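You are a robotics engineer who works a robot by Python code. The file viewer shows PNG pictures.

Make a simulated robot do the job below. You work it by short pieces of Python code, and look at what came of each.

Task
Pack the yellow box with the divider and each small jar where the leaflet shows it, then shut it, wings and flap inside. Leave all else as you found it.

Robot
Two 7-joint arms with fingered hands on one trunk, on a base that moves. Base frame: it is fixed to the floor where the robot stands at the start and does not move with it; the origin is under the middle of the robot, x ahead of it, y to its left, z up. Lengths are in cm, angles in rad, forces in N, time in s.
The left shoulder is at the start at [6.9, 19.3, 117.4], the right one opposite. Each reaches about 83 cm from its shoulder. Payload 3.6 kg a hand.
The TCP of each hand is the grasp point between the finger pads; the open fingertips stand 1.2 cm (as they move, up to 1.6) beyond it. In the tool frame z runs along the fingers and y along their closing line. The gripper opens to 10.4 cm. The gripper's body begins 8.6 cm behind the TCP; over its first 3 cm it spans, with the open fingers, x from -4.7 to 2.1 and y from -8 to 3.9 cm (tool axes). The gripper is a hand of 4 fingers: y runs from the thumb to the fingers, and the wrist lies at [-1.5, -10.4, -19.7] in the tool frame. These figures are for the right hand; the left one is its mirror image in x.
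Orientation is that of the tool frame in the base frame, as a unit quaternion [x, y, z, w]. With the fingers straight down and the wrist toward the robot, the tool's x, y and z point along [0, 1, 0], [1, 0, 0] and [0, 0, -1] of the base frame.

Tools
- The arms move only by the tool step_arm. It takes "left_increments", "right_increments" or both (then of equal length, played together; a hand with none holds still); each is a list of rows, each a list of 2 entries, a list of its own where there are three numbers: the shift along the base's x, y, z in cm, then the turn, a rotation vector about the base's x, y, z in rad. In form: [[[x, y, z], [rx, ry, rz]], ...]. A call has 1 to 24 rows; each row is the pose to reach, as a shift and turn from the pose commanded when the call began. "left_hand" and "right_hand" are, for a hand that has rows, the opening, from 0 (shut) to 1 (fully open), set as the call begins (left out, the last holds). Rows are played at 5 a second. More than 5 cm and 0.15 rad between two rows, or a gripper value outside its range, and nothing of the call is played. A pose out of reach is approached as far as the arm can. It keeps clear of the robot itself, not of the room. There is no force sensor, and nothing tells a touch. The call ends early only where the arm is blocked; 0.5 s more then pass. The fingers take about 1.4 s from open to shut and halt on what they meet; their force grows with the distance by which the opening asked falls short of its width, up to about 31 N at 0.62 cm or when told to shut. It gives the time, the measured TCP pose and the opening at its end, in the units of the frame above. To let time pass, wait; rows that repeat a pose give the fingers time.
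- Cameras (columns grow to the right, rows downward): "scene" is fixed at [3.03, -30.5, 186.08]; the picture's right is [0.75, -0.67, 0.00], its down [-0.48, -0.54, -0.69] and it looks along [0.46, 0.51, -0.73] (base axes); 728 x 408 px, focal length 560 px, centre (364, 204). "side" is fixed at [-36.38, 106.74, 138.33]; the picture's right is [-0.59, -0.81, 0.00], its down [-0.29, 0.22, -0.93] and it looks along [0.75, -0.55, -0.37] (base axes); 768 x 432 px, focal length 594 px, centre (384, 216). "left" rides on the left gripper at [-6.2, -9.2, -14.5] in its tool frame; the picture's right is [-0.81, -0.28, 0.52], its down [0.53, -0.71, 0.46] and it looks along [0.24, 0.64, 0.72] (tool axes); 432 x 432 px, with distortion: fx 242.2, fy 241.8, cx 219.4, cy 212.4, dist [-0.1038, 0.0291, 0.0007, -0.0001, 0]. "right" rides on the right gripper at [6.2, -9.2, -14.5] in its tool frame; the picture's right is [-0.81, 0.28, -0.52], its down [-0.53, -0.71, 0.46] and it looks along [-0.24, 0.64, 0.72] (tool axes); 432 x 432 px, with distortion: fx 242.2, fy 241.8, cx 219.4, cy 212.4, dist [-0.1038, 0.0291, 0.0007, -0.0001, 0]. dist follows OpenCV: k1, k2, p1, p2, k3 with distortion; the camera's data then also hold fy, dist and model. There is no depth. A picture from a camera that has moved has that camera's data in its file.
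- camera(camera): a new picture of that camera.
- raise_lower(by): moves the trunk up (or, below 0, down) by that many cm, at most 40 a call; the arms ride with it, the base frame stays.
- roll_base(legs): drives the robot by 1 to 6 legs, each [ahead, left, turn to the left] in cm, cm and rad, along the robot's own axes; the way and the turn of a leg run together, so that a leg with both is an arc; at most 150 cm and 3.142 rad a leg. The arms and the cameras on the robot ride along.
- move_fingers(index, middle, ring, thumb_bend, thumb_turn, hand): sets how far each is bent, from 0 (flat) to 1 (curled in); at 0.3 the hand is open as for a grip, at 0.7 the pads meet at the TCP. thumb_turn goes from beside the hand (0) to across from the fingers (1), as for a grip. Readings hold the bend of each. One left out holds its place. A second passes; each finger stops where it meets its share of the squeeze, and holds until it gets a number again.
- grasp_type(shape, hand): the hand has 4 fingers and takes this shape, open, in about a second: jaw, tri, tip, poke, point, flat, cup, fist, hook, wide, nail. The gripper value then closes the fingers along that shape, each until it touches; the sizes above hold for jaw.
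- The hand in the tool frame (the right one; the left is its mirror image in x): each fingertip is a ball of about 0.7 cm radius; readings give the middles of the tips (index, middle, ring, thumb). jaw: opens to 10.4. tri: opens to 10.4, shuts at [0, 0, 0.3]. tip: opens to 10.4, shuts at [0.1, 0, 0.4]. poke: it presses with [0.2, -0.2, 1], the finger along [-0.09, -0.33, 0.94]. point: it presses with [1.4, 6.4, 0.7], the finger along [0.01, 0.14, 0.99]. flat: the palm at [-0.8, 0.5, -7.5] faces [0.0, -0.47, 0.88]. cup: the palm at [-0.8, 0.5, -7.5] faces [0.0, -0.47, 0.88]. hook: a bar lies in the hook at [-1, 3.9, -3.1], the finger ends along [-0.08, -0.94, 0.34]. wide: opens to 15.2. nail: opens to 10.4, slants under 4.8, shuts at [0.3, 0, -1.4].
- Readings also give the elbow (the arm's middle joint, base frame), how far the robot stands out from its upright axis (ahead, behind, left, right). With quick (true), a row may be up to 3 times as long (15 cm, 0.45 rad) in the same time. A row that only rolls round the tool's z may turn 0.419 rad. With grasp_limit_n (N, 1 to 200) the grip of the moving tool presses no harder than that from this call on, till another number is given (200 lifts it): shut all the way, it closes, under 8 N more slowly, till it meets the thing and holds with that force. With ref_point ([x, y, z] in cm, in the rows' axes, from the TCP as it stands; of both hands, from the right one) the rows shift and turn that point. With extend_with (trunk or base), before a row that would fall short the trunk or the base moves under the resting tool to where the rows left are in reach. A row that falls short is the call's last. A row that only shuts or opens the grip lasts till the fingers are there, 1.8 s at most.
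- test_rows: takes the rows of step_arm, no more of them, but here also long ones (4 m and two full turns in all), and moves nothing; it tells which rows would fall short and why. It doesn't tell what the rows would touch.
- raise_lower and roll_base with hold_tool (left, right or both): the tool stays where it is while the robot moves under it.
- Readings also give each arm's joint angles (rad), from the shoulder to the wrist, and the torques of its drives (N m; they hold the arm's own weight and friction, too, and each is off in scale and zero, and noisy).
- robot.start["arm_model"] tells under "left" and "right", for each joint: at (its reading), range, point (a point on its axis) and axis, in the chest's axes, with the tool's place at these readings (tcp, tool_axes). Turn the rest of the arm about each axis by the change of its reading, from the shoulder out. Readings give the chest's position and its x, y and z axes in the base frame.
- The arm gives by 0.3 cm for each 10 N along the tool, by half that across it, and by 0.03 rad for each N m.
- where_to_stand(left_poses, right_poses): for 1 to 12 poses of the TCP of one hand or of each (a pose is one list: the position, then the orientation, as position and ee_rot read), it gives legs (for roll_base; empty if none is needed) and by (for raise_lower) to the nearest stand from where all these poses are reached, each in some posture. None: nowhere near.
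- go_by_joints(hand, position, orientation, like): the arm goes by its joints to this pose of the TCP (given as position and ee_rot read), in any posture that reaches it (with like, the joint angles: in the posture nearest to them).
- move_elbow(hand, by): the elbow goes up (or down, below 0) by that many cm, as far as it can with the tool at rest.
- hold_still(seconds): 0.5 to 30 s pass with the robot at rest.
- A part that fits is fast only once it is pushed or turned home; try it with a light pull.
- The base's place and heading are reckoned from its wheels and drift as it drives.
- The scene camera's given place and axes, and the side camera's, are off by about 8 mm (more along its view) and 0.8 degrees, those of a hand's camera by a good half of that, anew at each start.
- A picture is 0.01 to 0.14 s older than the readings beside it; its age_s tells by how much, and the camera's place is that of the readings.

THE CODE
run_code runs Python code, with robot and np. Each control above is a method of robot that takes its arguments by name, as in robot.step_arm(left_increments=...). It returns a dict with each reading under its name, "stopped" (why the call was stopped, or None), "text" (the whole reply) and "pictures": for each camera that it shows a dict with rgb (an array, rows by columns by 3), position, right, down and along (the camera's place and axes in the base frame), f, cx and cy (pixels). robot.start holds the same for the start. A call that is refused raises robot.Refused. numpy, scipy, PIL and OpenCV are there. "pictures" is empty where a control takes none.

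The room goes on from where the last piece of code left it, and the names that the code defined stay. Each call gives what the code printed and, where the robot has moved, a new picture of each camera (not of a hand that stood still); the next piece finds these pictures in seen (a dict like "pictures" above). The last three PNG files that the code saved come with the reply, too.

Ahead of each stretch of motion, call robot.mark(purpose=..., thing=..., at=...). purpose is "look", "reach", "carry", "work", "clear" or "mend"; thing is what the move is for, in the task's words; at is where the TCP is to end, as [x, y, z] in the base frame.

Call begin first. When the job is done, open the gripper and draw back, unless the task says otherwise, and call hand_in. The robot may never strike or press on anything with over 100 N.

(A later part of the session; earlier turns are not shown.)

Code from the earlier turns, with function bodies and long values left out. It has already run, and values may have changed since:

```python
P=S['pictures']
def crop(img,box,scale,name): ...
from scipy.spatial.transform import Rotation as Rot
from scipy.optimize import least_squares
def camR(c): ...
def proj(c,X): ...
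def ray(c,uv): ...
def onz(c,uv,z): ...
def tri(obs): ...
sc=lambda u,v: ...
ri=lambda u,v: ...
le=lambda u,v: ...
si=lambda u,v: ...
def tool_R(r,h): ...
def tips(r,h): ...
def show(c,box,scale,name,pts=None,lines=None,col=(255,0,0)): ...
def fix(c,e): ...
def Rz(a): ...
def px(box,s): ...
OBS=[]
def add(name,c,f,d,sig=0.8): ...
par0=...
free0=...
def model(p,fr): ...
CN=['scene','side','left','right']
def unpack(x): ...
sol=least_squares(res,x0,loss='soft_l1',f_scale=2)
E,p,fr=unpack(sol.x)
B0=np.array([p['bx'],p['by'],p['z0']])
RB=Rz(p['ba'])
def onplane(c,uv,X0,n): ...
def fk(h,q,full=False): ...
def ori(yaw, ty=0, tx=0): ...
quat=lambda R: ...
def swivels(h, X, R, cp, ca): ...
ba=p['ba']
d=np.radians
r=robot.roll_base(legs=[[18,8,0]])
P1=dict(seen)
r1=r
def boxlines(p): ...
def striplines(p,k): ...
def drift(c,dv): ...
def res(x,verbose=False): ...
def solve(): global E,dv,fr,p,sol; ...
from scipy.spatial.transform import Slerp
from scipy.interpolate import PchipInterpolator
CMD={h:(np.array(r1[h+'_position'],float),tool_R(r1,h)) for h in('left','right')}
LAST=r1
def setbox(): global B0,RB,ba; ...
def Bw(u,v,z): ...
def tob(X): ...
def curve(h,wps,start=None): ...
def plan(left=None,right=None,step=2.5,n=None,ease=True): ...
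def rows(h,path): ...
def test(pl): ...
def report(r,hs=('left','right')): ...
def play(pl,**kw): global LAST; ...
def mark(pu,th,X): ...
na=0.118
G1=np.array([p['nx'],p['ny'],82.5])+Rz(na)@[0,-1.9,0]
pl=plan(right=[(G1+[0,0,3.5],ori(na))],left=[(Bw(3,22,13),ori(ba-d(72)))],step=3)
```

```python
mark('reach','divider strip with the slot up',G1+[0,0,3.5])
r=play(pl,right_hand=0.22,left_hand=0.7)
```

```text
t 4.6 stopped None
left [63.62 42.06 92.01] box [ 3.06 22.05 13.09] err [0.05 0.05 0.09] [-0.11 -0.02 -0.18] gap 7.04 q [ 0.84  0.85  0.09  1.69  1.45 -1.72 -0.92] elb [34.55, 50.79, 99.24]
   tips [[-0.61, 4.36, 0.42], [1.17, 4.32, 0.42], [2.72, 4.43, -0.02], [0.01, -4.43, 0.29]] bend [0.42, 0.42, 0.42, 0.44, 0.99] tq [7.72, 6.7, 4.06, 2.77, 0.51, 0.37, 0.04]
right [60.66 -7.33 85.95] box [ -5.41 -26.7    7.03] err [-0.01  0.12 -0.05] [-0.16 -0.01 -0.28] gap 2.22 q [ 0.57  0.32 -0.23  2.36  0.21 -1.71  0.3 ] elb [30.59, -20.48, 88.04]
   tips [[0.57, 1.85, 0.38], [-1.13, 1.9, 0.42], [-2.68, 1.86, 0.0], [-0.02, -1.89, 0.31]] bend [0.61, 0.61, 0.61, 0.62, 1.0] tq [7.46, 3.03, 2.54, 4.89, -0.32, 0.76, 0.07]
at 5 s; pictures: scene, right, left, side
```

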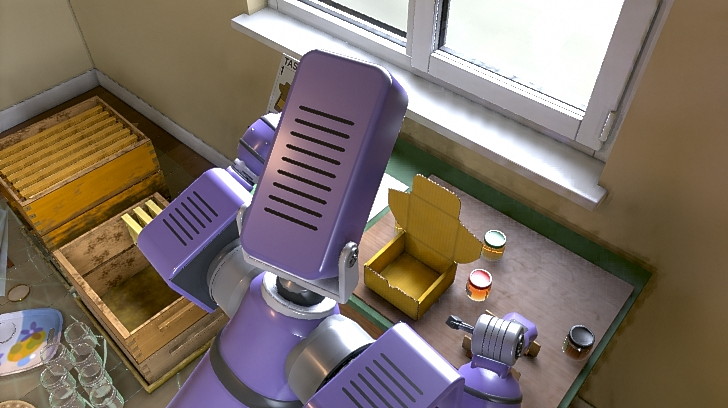

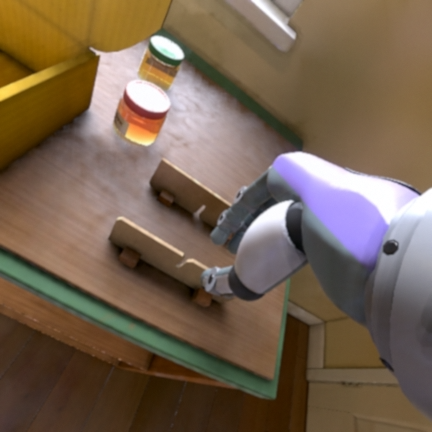

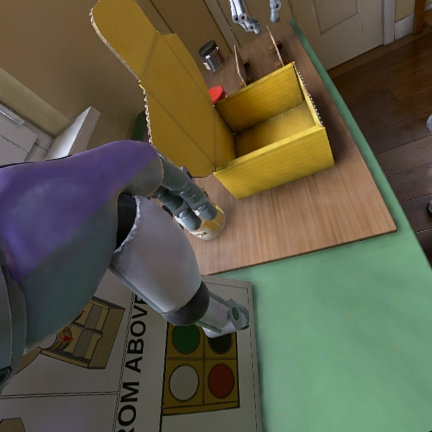

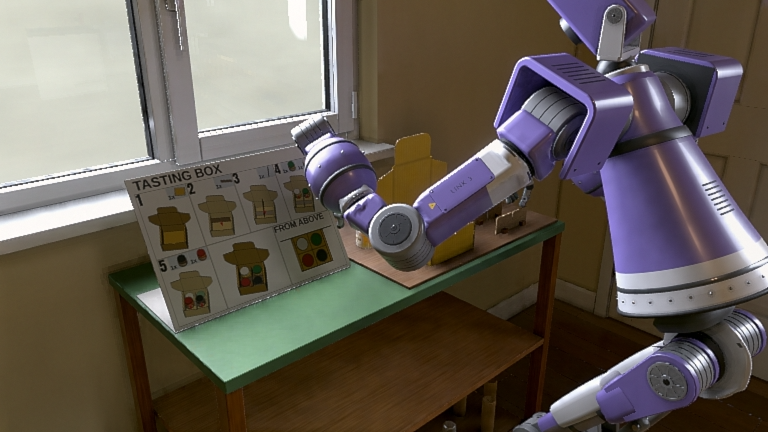

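```python
P2=dict(seen);r2=r
show(fix(P2['right'],E['right']),(95,145,255,320),6,'a.png',pts=tips(r2,'right'),lines=striplines(p,'n')+striplines(p,'f'))
show(fix(P2['left'],E['left']),(180,0,350,210),6,'b.png',pts=tips(r2,'right'))
show(fix(P2['left'],E['left']),(180,0,350,210),6,'c.png',pts=tips(r2,'right'),lines=boxlines(p)+striplines(p,'n')+striplines(p,'f'))
```

```text
at 5 s; pictures: a.png, b.png, c.png
```

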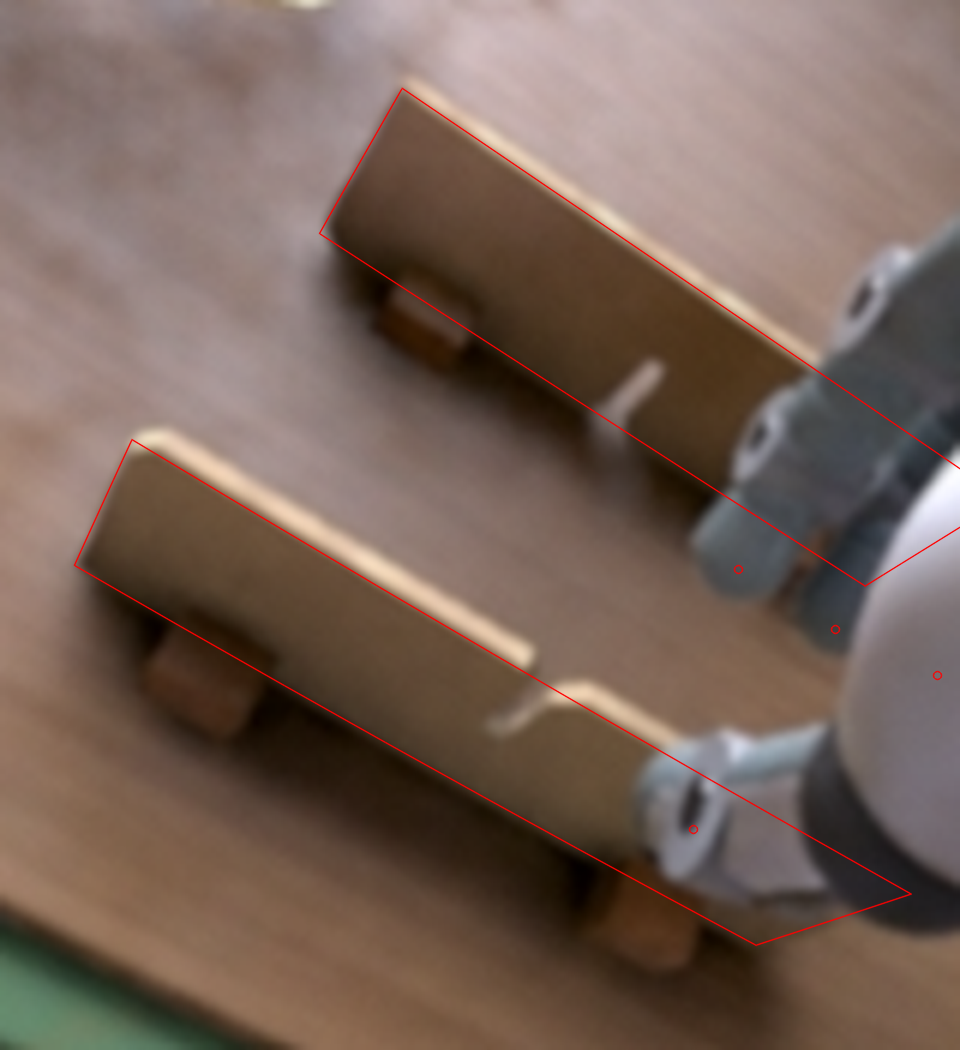

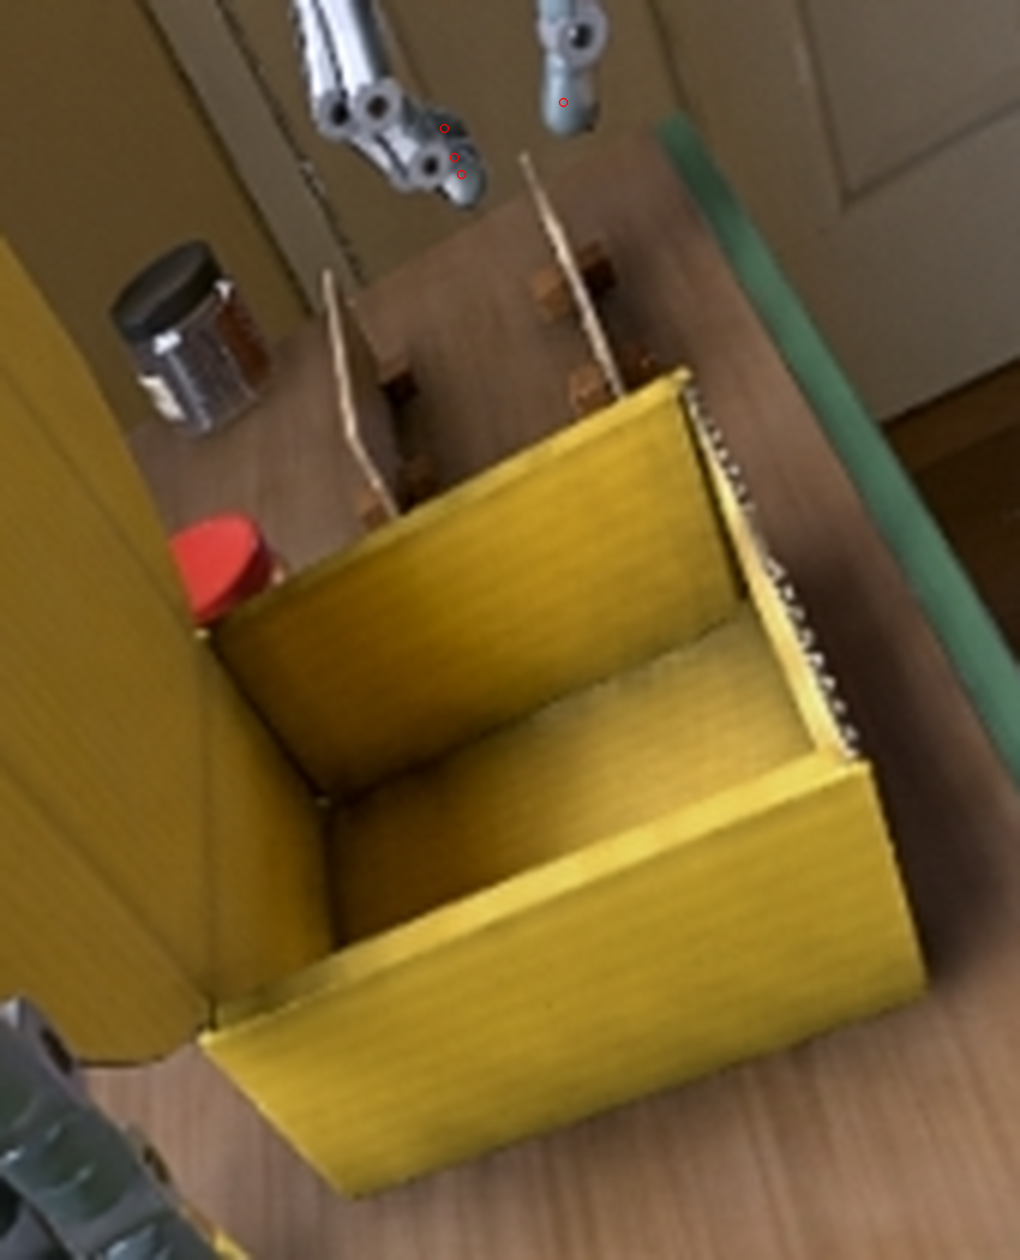

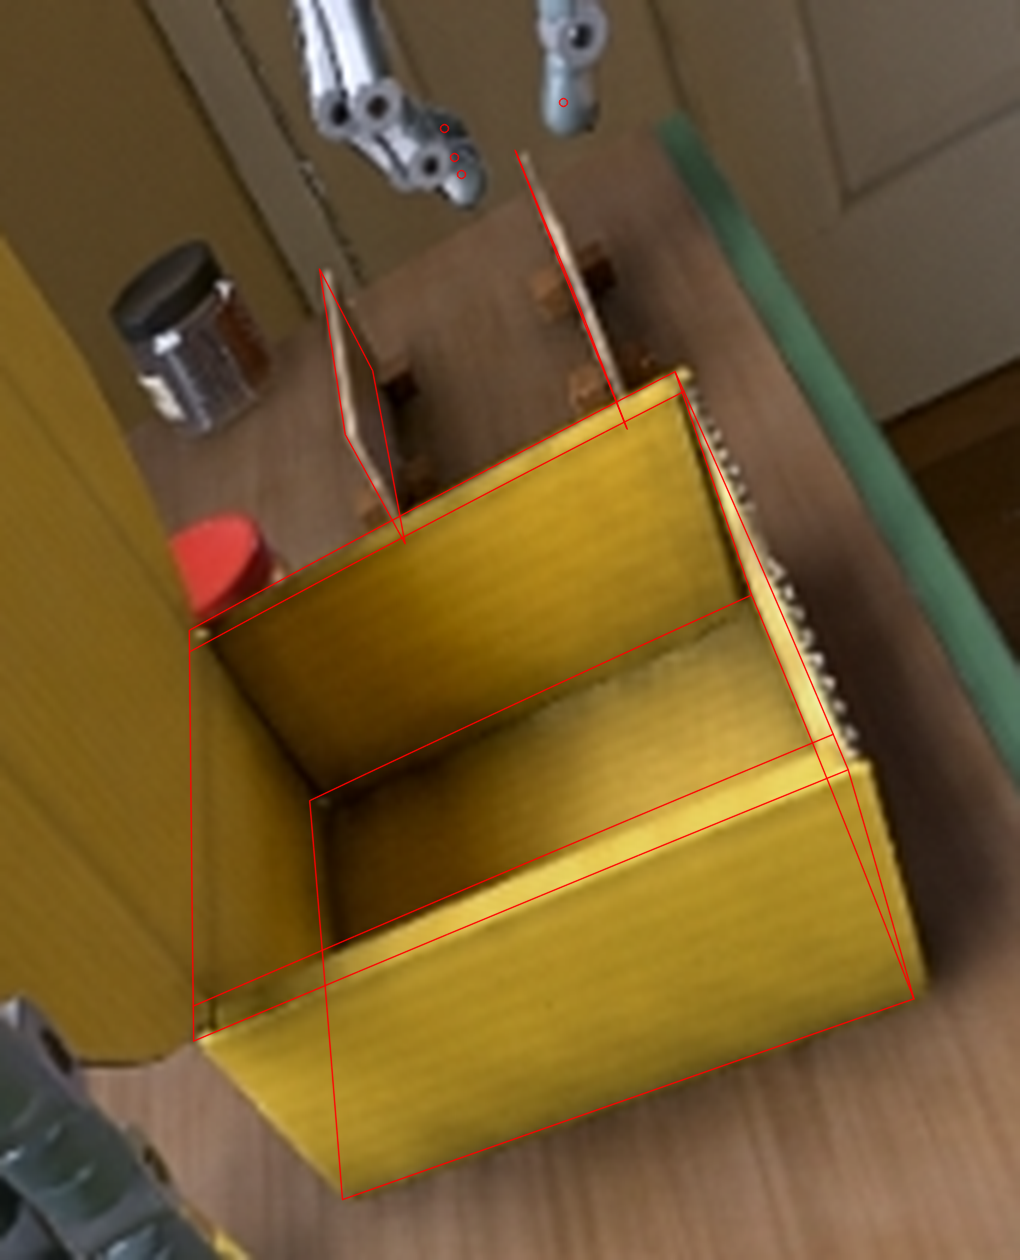

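```python
TR=tips(r2,'right')
add('left',P2['left'],px((180,0),6),{'FRt':(689,369),'FLt':(869,763),'FLb':(929,992),'BLt':(199,1040),'BLb':(348,1198),'BRt':(195,630),'inBR':(333,800),'inFR':(746,617),'farTR':(326,271),'farTL':(352,440),'nearTR':(521,148),'black':(163,281),tuple(TR[3]):(568,108),tuple(TR[0]):(464,182)},0.5)
add('right',P2['right'],px((95,145),6),{'farTL':(409,80),'nearTL':(147,428),'nearBL':(82,568),'nearslot':(555,672)},0.6)
add('right',P2['right'],px((95,145),6),{tuple(TR[0]):(742,550),tuple(TR[3]):(695,802)},1.5)
add('right',P2['right'],px((0,0),1),{'red':(147.5,96.5),'green':(167.5,48.5)},1.0)
add('left',P2['left'],px((0,0),1),{'matFL':(397,230.5)},1.0)
solve();setbox()
show(fix(P2['right'],E['right']),(0,0,255,320),4,'a.png',pts=tips(r2,'right'),lines=boxlines(p)+striplines(p,'n')+striplines(p,'f'))
show(fix(P2['left'],E['left']),(180,0,350,210),6,'c.png',pts=tips(r2,'right'),lines=boxlines(p)+striplines(p,'n')+striplines(p,'f'))
```

```text
scene FRb [-0.49  1.16]
scene BLt [ 0.81 -1.04]
scene nearBR [ 0.1  -1.02]
right farBR [-1.43 -0.02]
right FRt [1.41 2.24]
right inBL [ 0.35 -2.48]
left FLt [0.57 1.82]
left lidTL [-0.08  1.39]
left wingL [0.85 1.88]
side FLb [-0.33  1.31]
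side matFL [ 0.17 -1.39]
side lidTL [-1.32  0.34]
right tip [ 1.75 -5.34]
left tip [-1.74 -6.06]
right farTL [1.15 0.1 ]
right farBL [-0.67 -1.41]
right nearTL [ 1.05 -0.08]
right nearTR [ 0.92 -0.3 ]
right FRt [-1.05 -1.43]
left BLt [ 0.49 -1.17]
left BLb [0.67 2.73]
left FLt [-0.99  0.14]
left inBR [-1.82  1.66]
left inFR [ 1.79 -1.38]
left farTL [-0.15 -1.01]
right nearTL [-1.12  0.75]
right nearBL [-0.53 -1.03]
right nearslot [0.05 1.39]
left matFL [ 0.47 -3.  ]
scene [-0.54 -0.36 -0.42] [ 0.47 -0.26  1.38] sd [0.2  0.22 0.17] [0.5  0.46 0.32]
side [-0.07  0.09  0.15] [-0.15 -0.41 -0.15] sd [0.21 0.2  0.23] [0.45 0.49 0.55]
left [-0.08 -0.6  -0.21] [-0.06  0.21  0.39] sd [0.11 0.14 0.11] [0.09 0.09 0.09]
right [-0.38 -0.04  0.37] [-0.05  0.09 -1.19] sd [0.15 0.17 0.13] [0.09 0.1  0.1 ]
z0 78.972(0.091), bx 62.892(0.044), by 19.863(0.057), ba 0.113(0.003), W 15.282(0.060), D 14.044(0.053), H 7.028(0.057), tw 0.932(0.097), nx 60.318(0.066), ny -5.593(0.089), na 0.118(0.005), fx 68.306(0.075), fy -4.699(0.092), fa 0.115(0.006), L 12.969(0.064), SH 4.523(0.060), JH 5.770(0.091)
{'lidTL': array([68.99, 27.08, 99.4 ]), 'wingL': array([68.13, 33.07, 96.7 ]), 'wingR': array([71.14,  8.31, 96.72]), 'matBL': array([93.76, 41.58]), 'matBR': array([100.36, -15.8 ]), 'matFL': array([50.36, 36.44]), 'matFR': array([ 56.58, -19.98]), 'red': array([72.21,  7.57]), 'green': array([83.85, 12.59]), 'black': array([ 76.34, -15.5 ]), 'white': array([72.98, 31.74])} [-0.49  0.04 -0.01]
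at 5 s; pictures: a.png, c.png
```

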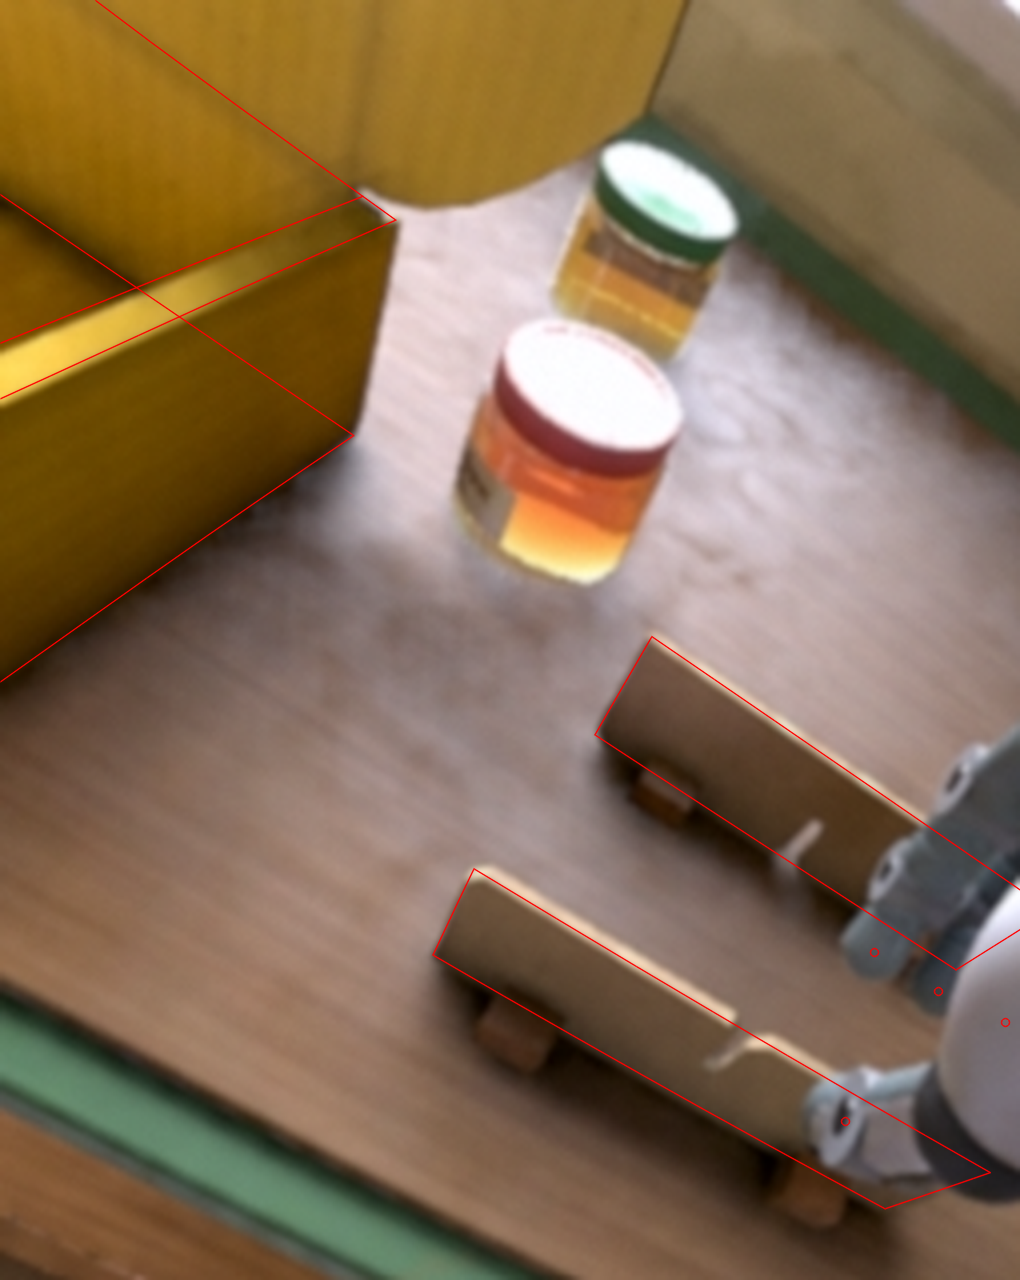

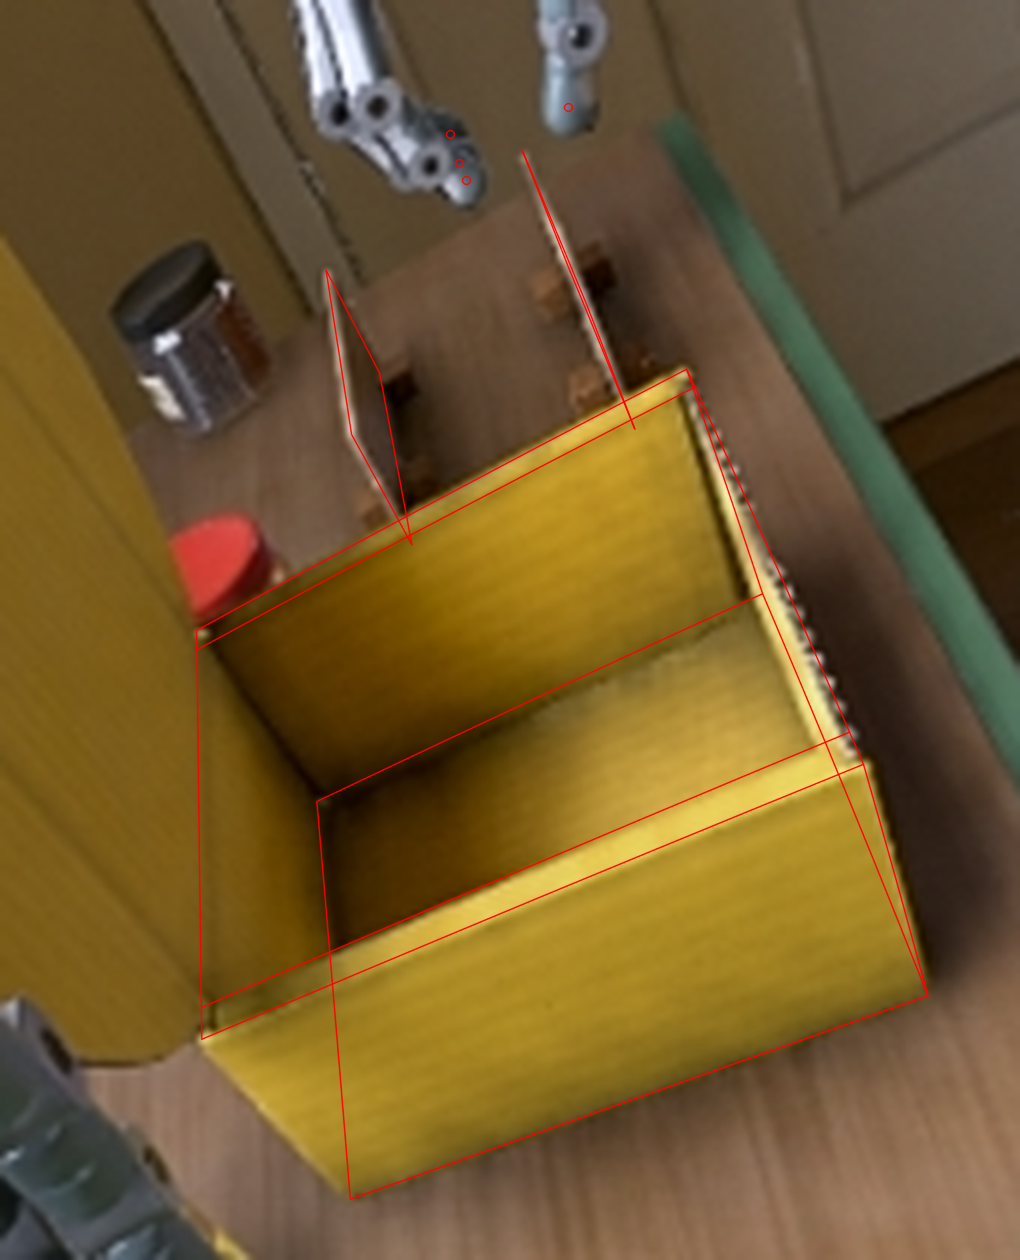

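```python
G1=np.array([60.37,-5.6,82.55])+Rz(na)@[0,-1.9,0]
mark('reach','divider strip with the slot up',G1)
r=play(plan(right=[(G1,ori(na+0.003))],step=1.2))
Pa={k:robot.camera(camera=k)['pictures'][k] for k in('right','left')};ra=r
r=play({'right':[CMD['right']]},right_hand=0.0,grasp_limit_n=10)
Pb={k:robot.camera(camera=k)['pictures'][k] for k in('right','left')};rb=r
show(fix(Pa['right'],E['right']),(75,165,255,320),6,'a.png',pts=tips(ra,'right'),lines=striplines(p,'n'))
show(fix(Pb['right'],E['right']),(75,165,255,320),6,'b.png',pts=tips(rb,'right'),lines=striplines(p,'n'))
show(fix(Pb['left'],E['left']),(220,0,320,90),10,'c.png',pts=tips(rb,'right'))
```

```text
t 5.6 stopped None
right [60.45 -7.34 82.57] box [ -5.49 -26.75   3.6 ] err [-0.14  0.15  0.02] [-0.09  0.08  0.2 ] gap 2.22 q [ 0.49  0.33 -0.24  2.3   0.18 -1.58  0.29] elb [27.86, -20.41, 87.6]
   tips [[0.57, 1.85, 0.38], [-1.13, 1.9, 0.42], [-2.68, 1.86, 0.0], [-0.02, -1.89, 0.31]] bend [0.61, 0.61, 0.61, 0.62, 1.0] tq [6.37, 2.49, 2.3, 5.17, -0.31, 0.71, 0.11]
t 6.9 stopped None
right [60.55 -7.35 82.57] box [ -5.39 -26.78   3.6 ] err [-0.04  0.14  0.02] [-0.16 -0.01  0.2 ] gap 0.01 q [ 0.49  0.33 -0.24  2.3   0.18 -1.58  0.29] elb [28.0, -20.81, 87.68]
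   tips [[0.63, 0.41, 0.52], [-1.09, 0.66, 0.35], [-2.78, 0.29, 0.13], [0.07, -1.04, 0.35]] bend [0.7, 0.7, 0.7, 0.7, 1.0] tq [6.3, 3.16, 2.43, 4.79, -0.18, 0.5, 0.03]
at 7 s; pictures: scene, right, side, a.png, b.png, c.png
```

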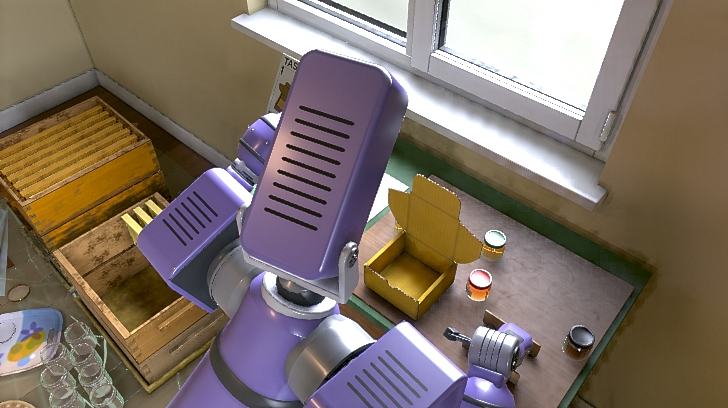

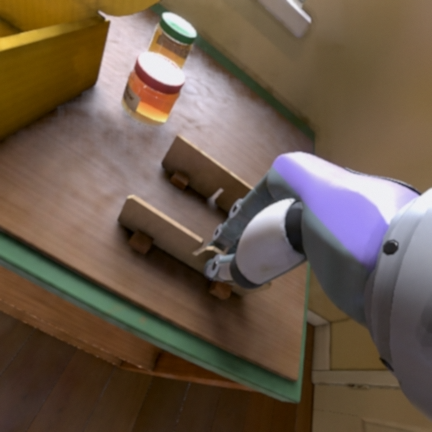

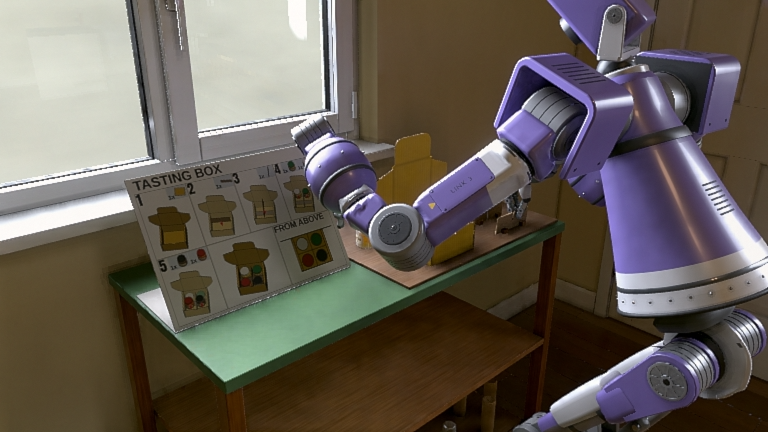

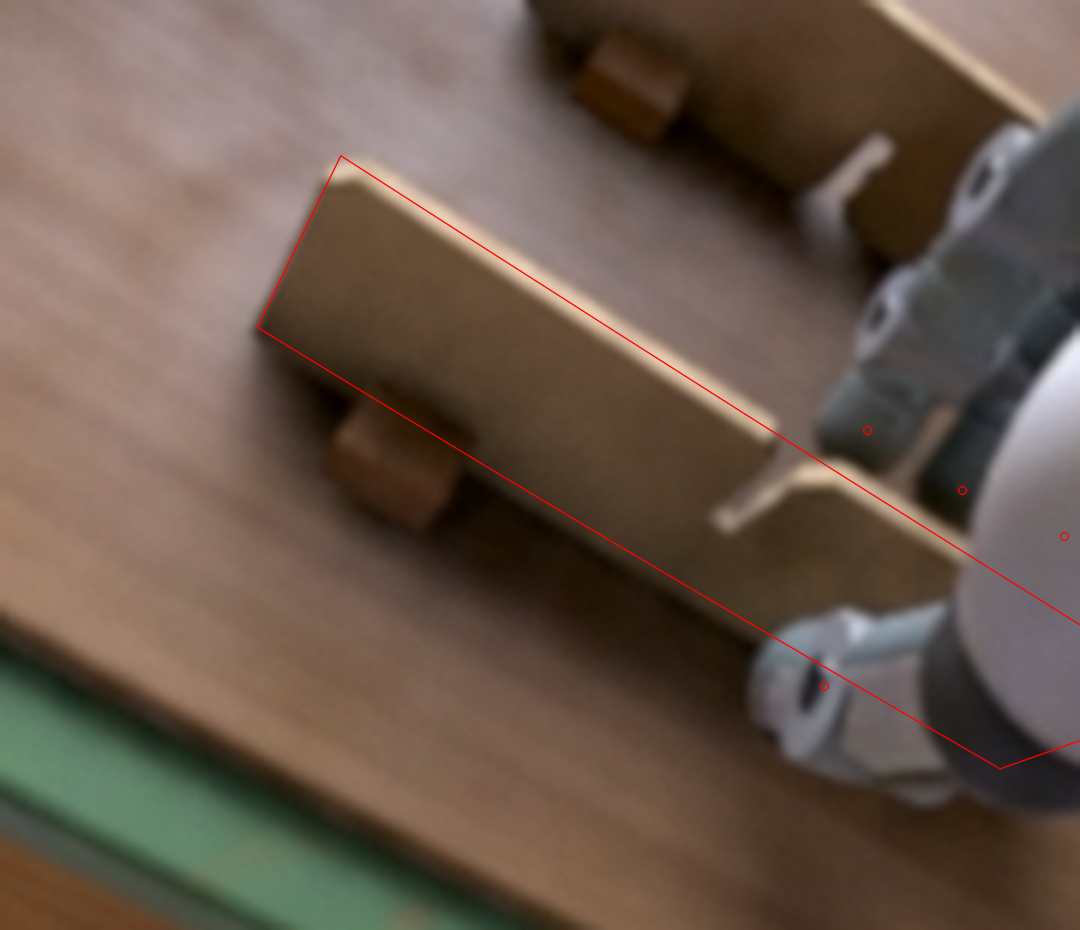

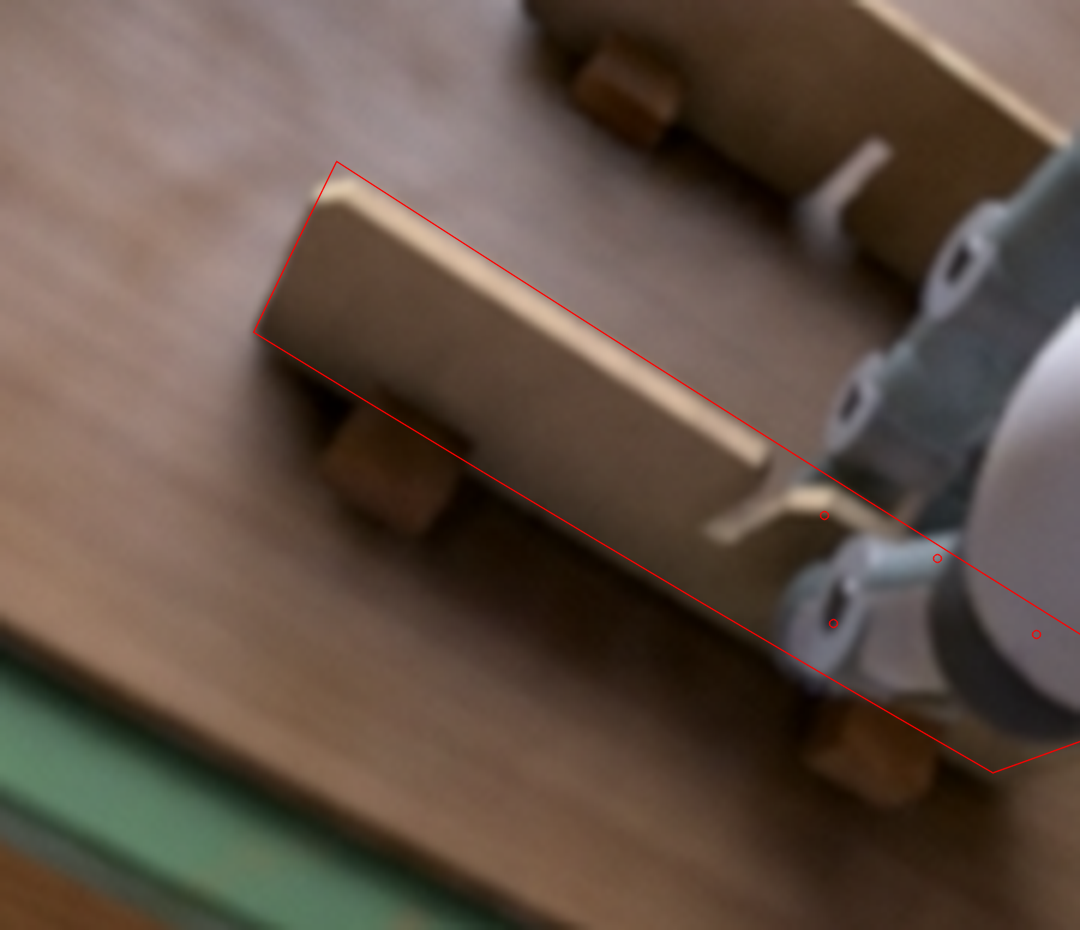

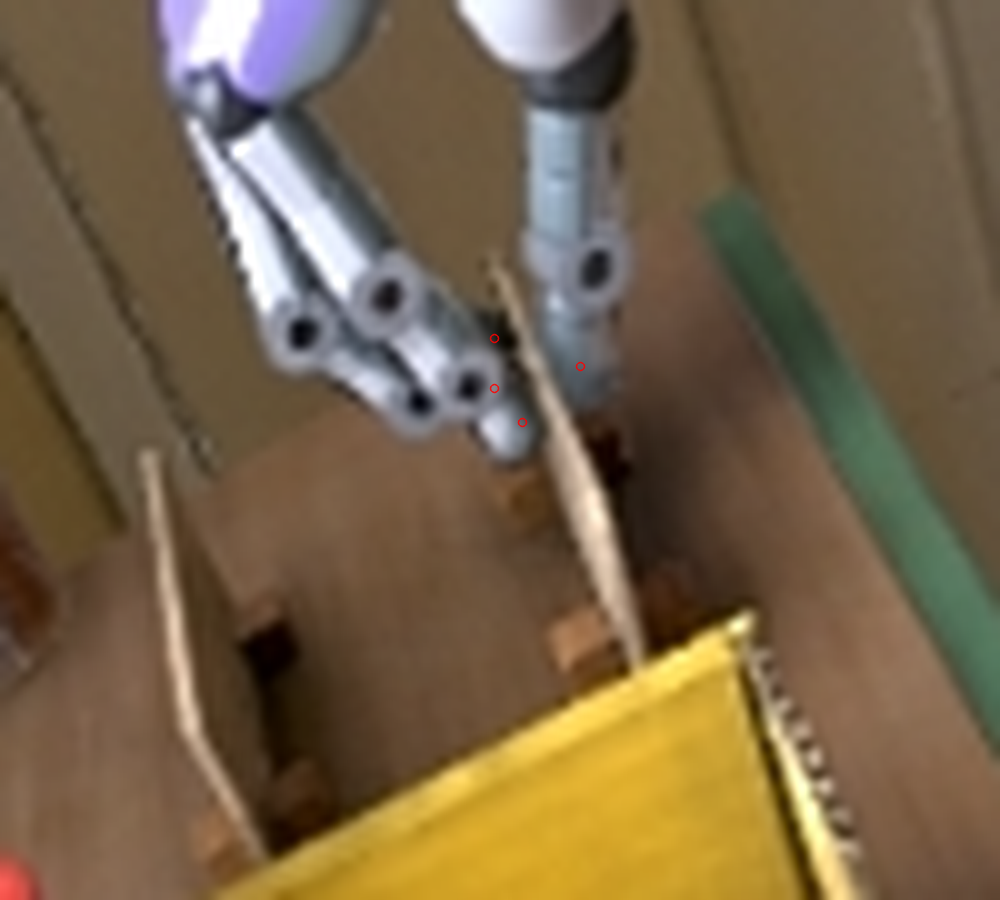

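```python
mark('carry','divider strip with the slot up',Bw(0,-1.9,3.9))
r=play(plan(right=[(G1+[0,0,2.0],ori(na)),(G1+[0.2,1.5,8.5],ori(na))],step=1.5))
P3=dict(right=r['pictures']['right'] if 'right' in r['pictures'] else robot.camera(camera='right')['pictures']['right'],left=robot.camera(camera='left')['pictures']['left']);r3=r
show(fix(P3['right'],E['right']),(105,180,305,340),6,'a.png',pts=tips(r3,'right'))
show(fix(P3['left'],E['left']),(190,0,310,100),10,'c.png',pts=tips(r3,'right'))
```

```text
t 8.6 stopped None
right [60.85 -5.9  91.09] box [ -4.93 -25.37  12.12] err [0.06 0.09 0.04] [-0.16 -0.01  0.3 ] gap 0.01 q [ 0.73  0.28 -0.26  2.41  0.23 -1.93  0.33] elb [35.05, -19.1, 89.06]
   tips [[0.54, 0.55, 0.47], [-1.06, 0.5, 0.34], [-2.69, 0.33, 0.08], [0.05, -0.84, 0.34]] bend [0.69, 0.71, 0.71, 0.7, 1.0] tq [9.13, 1.4, 2.49, 3.53, -0.31, 0.6, 0.07]
at 9 s; pictures: scene, right, side, a.png, c.png
```

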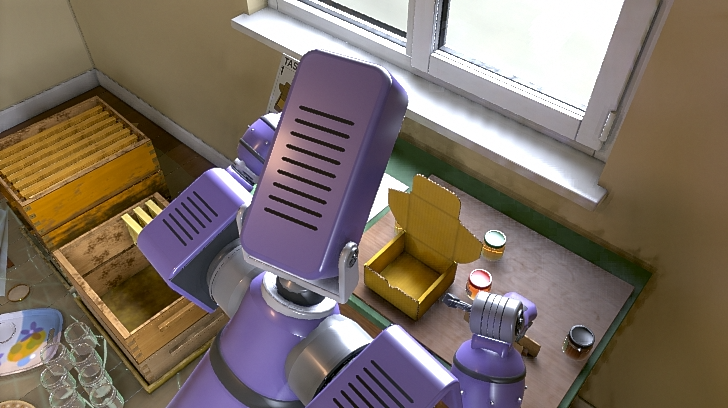

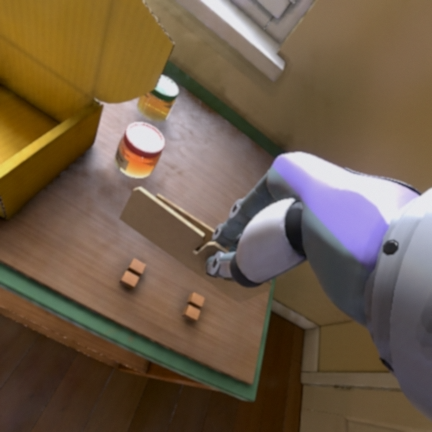

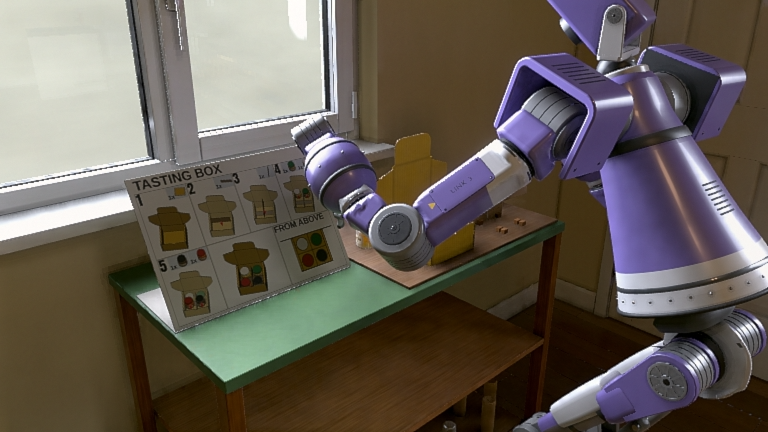

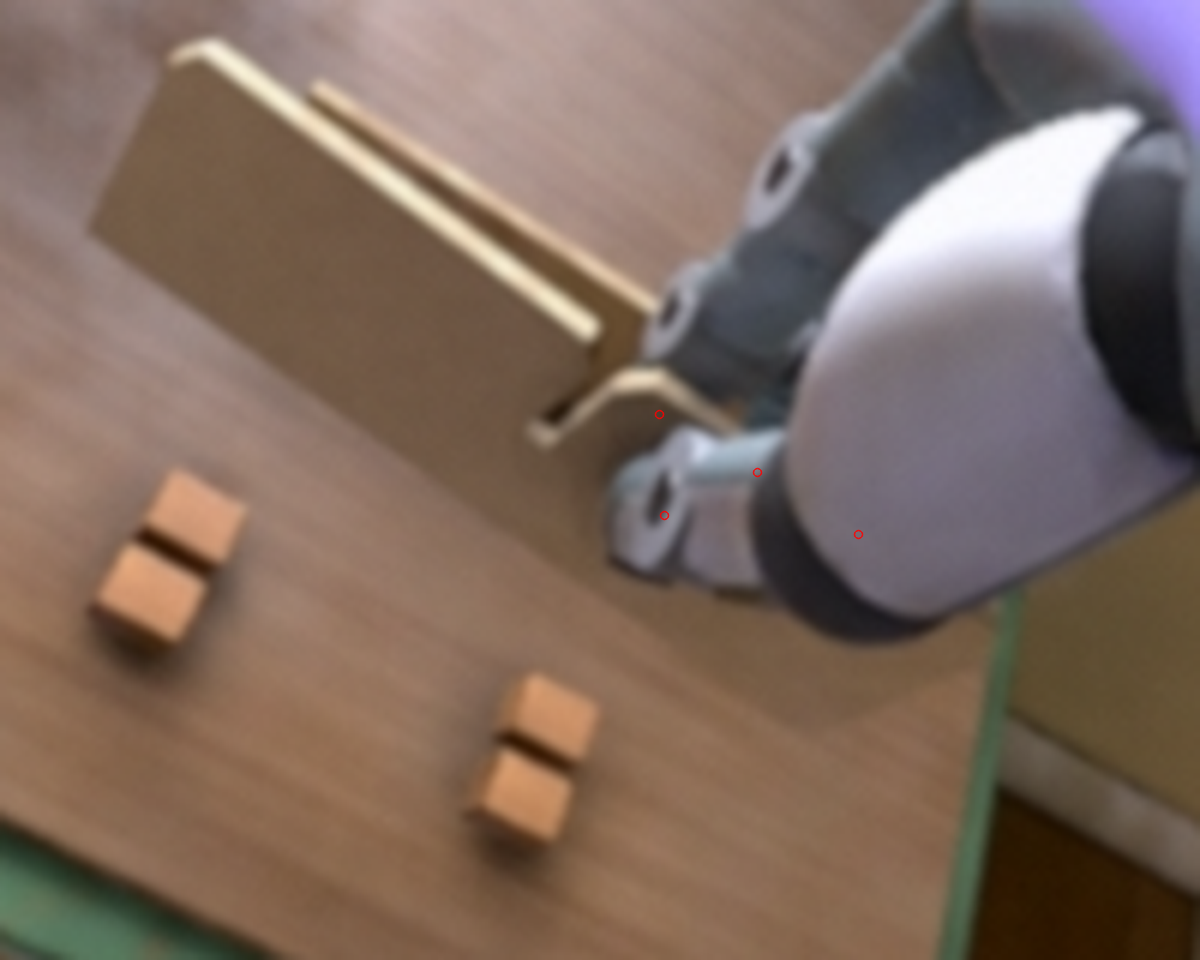

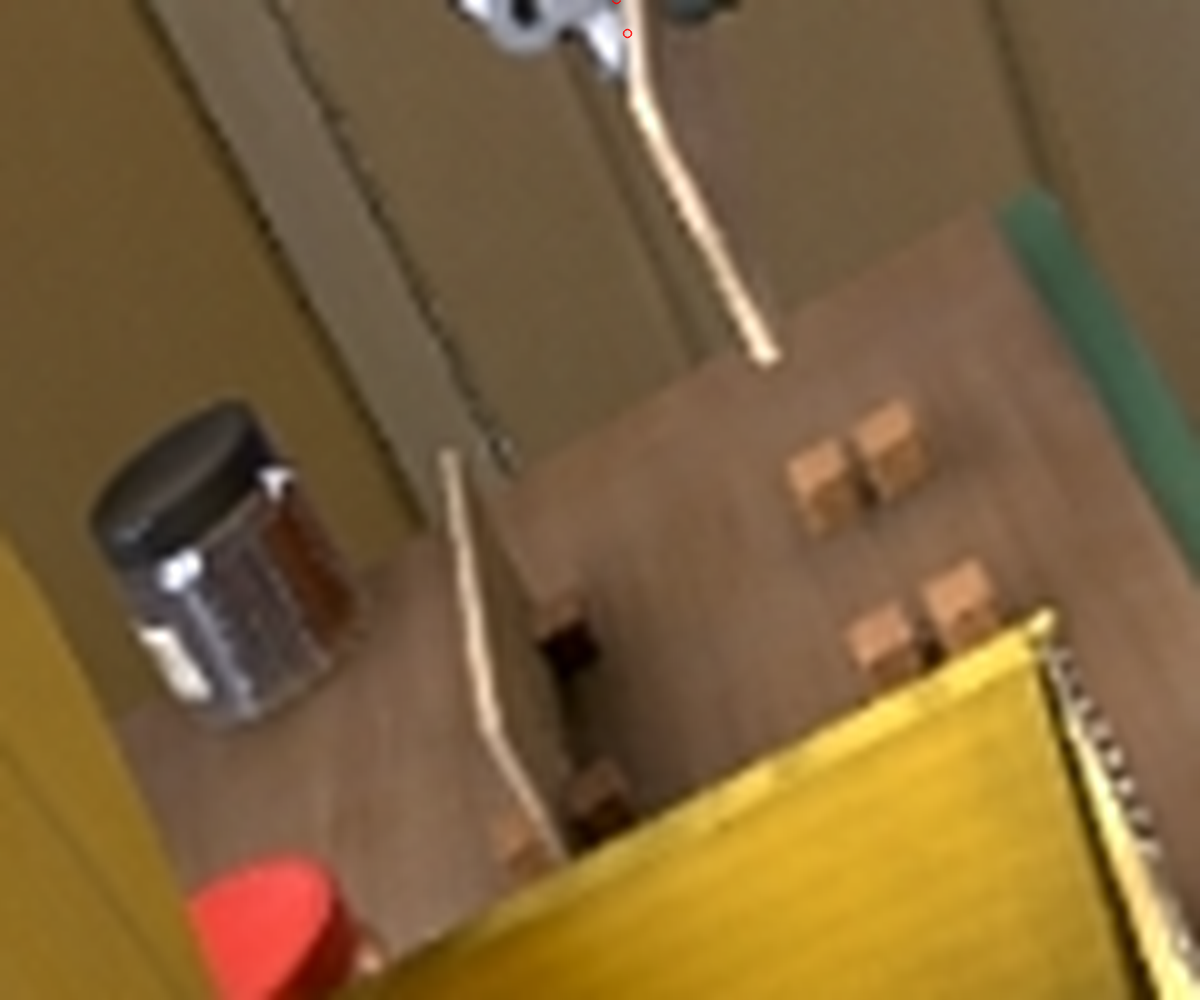

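```python
def stripfeat(s):
    L,H,t,c,w,sw,sd=s
    return dict(BLf=[-t/2,L/2,0],BRf=[-t/2,-L/2,0],BLm=[0,L/2,0],BRm=[0,-L/2,0],c1f=[-t/2,L/2,H-c],c1m=[0,L/2,H-c],c2f=[-t/2,L/2-c,H],c2b=[t/2,L/2-c,H],c2m=[0,L/2-c,H],c2Rm=[0,-L/2+c,H],c1Rm=[0,-L/2,H-c],
       wLf=[-t/2,w,H],wLb=[t/2,w,H],wRf=[-t/2,-w,H],wRb=[t/2,-w,H],wLm=[0,w,H],wRm=[0,-w,H],sRf=[-t/2,-sw,sd],sLf=[-t/2,sw,sd])
fa_=px((75,165),6);f3=px((105,180),6);fl=px((190,0),10);f2=px((95,145),6)
cA=fix(Pa['right'],E['right']);c3=fix(P3['right'],E['right']);c3l=fix(P3['left'],E['left']);c2=fix(P2['right'],E['right']);c1=fix(P1['right'],E['right']);c2l=fix(P2['left'],E['left'])
oa=[(cA,fa_(*v),k) for k,v in dict(BLf=(258,335),c1f=(330,187),c2f=(358,176),c2b=(368,156),wLf=(768,443),wLb=(779,420),wRf=(830,481),wRb=(840,459),sRf=(726,535)).items()]
oa+=[(c2,f2(*v),k) for k,v in dict(BLf=(80,573),c2m=(163,439),wLm=(531,657),wRm=(587,692)).items()]
oa+=[(c1,px((130,220),7)(905,818),'c2Rm'),(c2l,px((180,0),6)(525,158),'c2Rm')]
ob=[(c3,f3(*v),k) for k,v in dict(BLf=(88,232),BRf=(812,730),c1f=(168,73),c2f=(205,60),c2b=(218,37),wLf=(592,343),wLb=(603,322),wRf=(657,389),wRb=(667,368),sRf=(545,449)).items()]
ob+=[(c3l,fl(768,362),'BLm'),(c3l,fl(640,102),'c1m')]
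def rr(x):
    F=stripfeat(x[:7]);r=[]
    for c,uv,k in oa: r+=list((proj(c,x[7:10]+Rz(x[10])@F[k])[0]-uv)/.5)
    R=Rot.from_rotvec(x[14:17]).as_matrix()
    for c,uv,k in ob: r+=list((proj(c,x[11:14]+RB@R@F[k])[0]-uv)/.5)
    r+=[(x[9]-p['z0'])/.08,(x[0]-12.95)/.15]
    return np.array(r)
x0=np.array([13,4.5,.3,.3,.5,.2,2.25,60.37,-5.6,79,na,60.6,-4,87.5,0,0,0])
s=least_squares(rr,x0);print(s.x,np.degrees(s.x[14:]));print(s.fun.reshape(-1,2).T/2);print(np.sqrt(np.diag(np.linalg.inv(s.jac.T@s.jac)))*100)
SS=s.x[:7]
```

```text
[12.98  4.52  0.41  0.27  0.48  0.19  2.13 60.41 -5.62 78.86  0.11 60.45 -4.22 87.59 -0.01  0.05 -0.07] [-0.81  3.1  -4.25]
[[-0.66  0.08 -0.2   1.13  0.03  0.01  0.36  0.34 -0.14 -0.62  0.07 -0.57 -0.34  0.15 -0.42  0.27  0.03  1.12 -0.79  0.2  -0.03  0.13 -0.46 -0.32
   0.14  0.03  1.21 -0.68]
 [ 0.14 -1.45  0.58  0.05  0.07 -0.34  0.51 -0.11 -0.02 -0.59  0.43  0.75  0.59 -0.85 -0.28  0.32 -0.34 -2.    0.31  0.88  0.38  0.03  0.17 -0.26
   0.02 -1.03  0.68  0.1 ]]
[4.48 4.94 2.46 2.15 1.25 3.35 6.77 3.21 1.67 5.7  0.34 3.93 1.98 5.23 0.57 1.06 0.5 ]
at 9 s; pictures: none, as the robot has not moved
```

```python
def inhand(r,h,X,R):
    Rt=tool_R(r,h);return Rt.T@(X-np.array(r[h+'_position'])),Rt.T@R
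def handfor(ih,X,R):
    Rt=R@ih[1].T;return X-Rt@ih[0],Rt
IH=inhand(r3,'right',s.x[11:14],RB@Rot.from_rotvec(s.x[14:17]).as_matrix())
print(IH)
Xa,Ra=handfor(IH,Bw(0,0,7.9),RB)
print(Xa,tob(Xa))
mid=Bw(-1.5,-12,13.0)
pl=plan(right=[(mid,Ra),(Xa,Ra)],step=2.5)
r=play(pl)
P4={k:robot.camera(camera=k)['pictures'][k] for k in('right','left')};r4=r
def stripl(X,R,s=None,flip=False):
    L,H,t,c,w,sw,sd=SS if s is None else s
    o=[(L/2,0),(L/2,H-c),(L/2-c,H),(w,H),(sw,H-.5),(sw,sd),(-sw,sd),(-sw,H-.5),(-w,H),(-L/2+c,H),(-L/2,H-c),(-L/2,0),(L/2,0)]
    if flip: o=[(a,H-z) for a,z in o]
    return [[X+R@[n,a,z] for a,z in o] for n in(-.15,.15)]
def held(r,h,ih): return np.array(r[h+'_position'])+tool_R(r,h)@ih[0],tool_R(r,h)@ih[1]
show(fix(P4['right'],E['right']),(60,130,305,370),5,'a.png')
show(fix(P4['left'],E['left']),(190,30,340,190),7,'b.png')
show(fix(P4['left'],E['left']),(190,30,340,190),7,'c.png',lines=stripl(*held(r4,'right',IH)),pts=tips(r4,'right'))
```

```text
(array([ 1.73, -0.19,  3.5 ]), array([[-0.08,  1.  ,  0.01],
       [ 0.99,  0.08,  0.05],
       [ 0.05,  0.01, -1.  ]]))
[63.24 18.14 90.36] [ 0.15 -1.75 11.39]
t 11.1 stopped None
right [63.14 18.24 90.32] box [ 0.06 -1.64 11.35] err [-0.1   0.1  -0.04] [ 0.08  0.07 -0.01] gap 0.01 q [ 1.29  0.08 -1.12  1.95  0.2  -1.8   1.04] elb [48.49, -11.33, 96.69]
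   tips [[0.54, 0.55, 0.47], [-1.06, 0.5, 0.34], [-2.67, 0.35, 0.06], [0.05, -0.84, 0.34]] bend [0.69, 0.71, 0.71, 0.7, 1.0] tq [12.15, -3.41, 5.02, 3.44, -0.73, 0.46, 0.09]
at 11 s; pictures: scene, right, side, a.png, b.png, c.png
```

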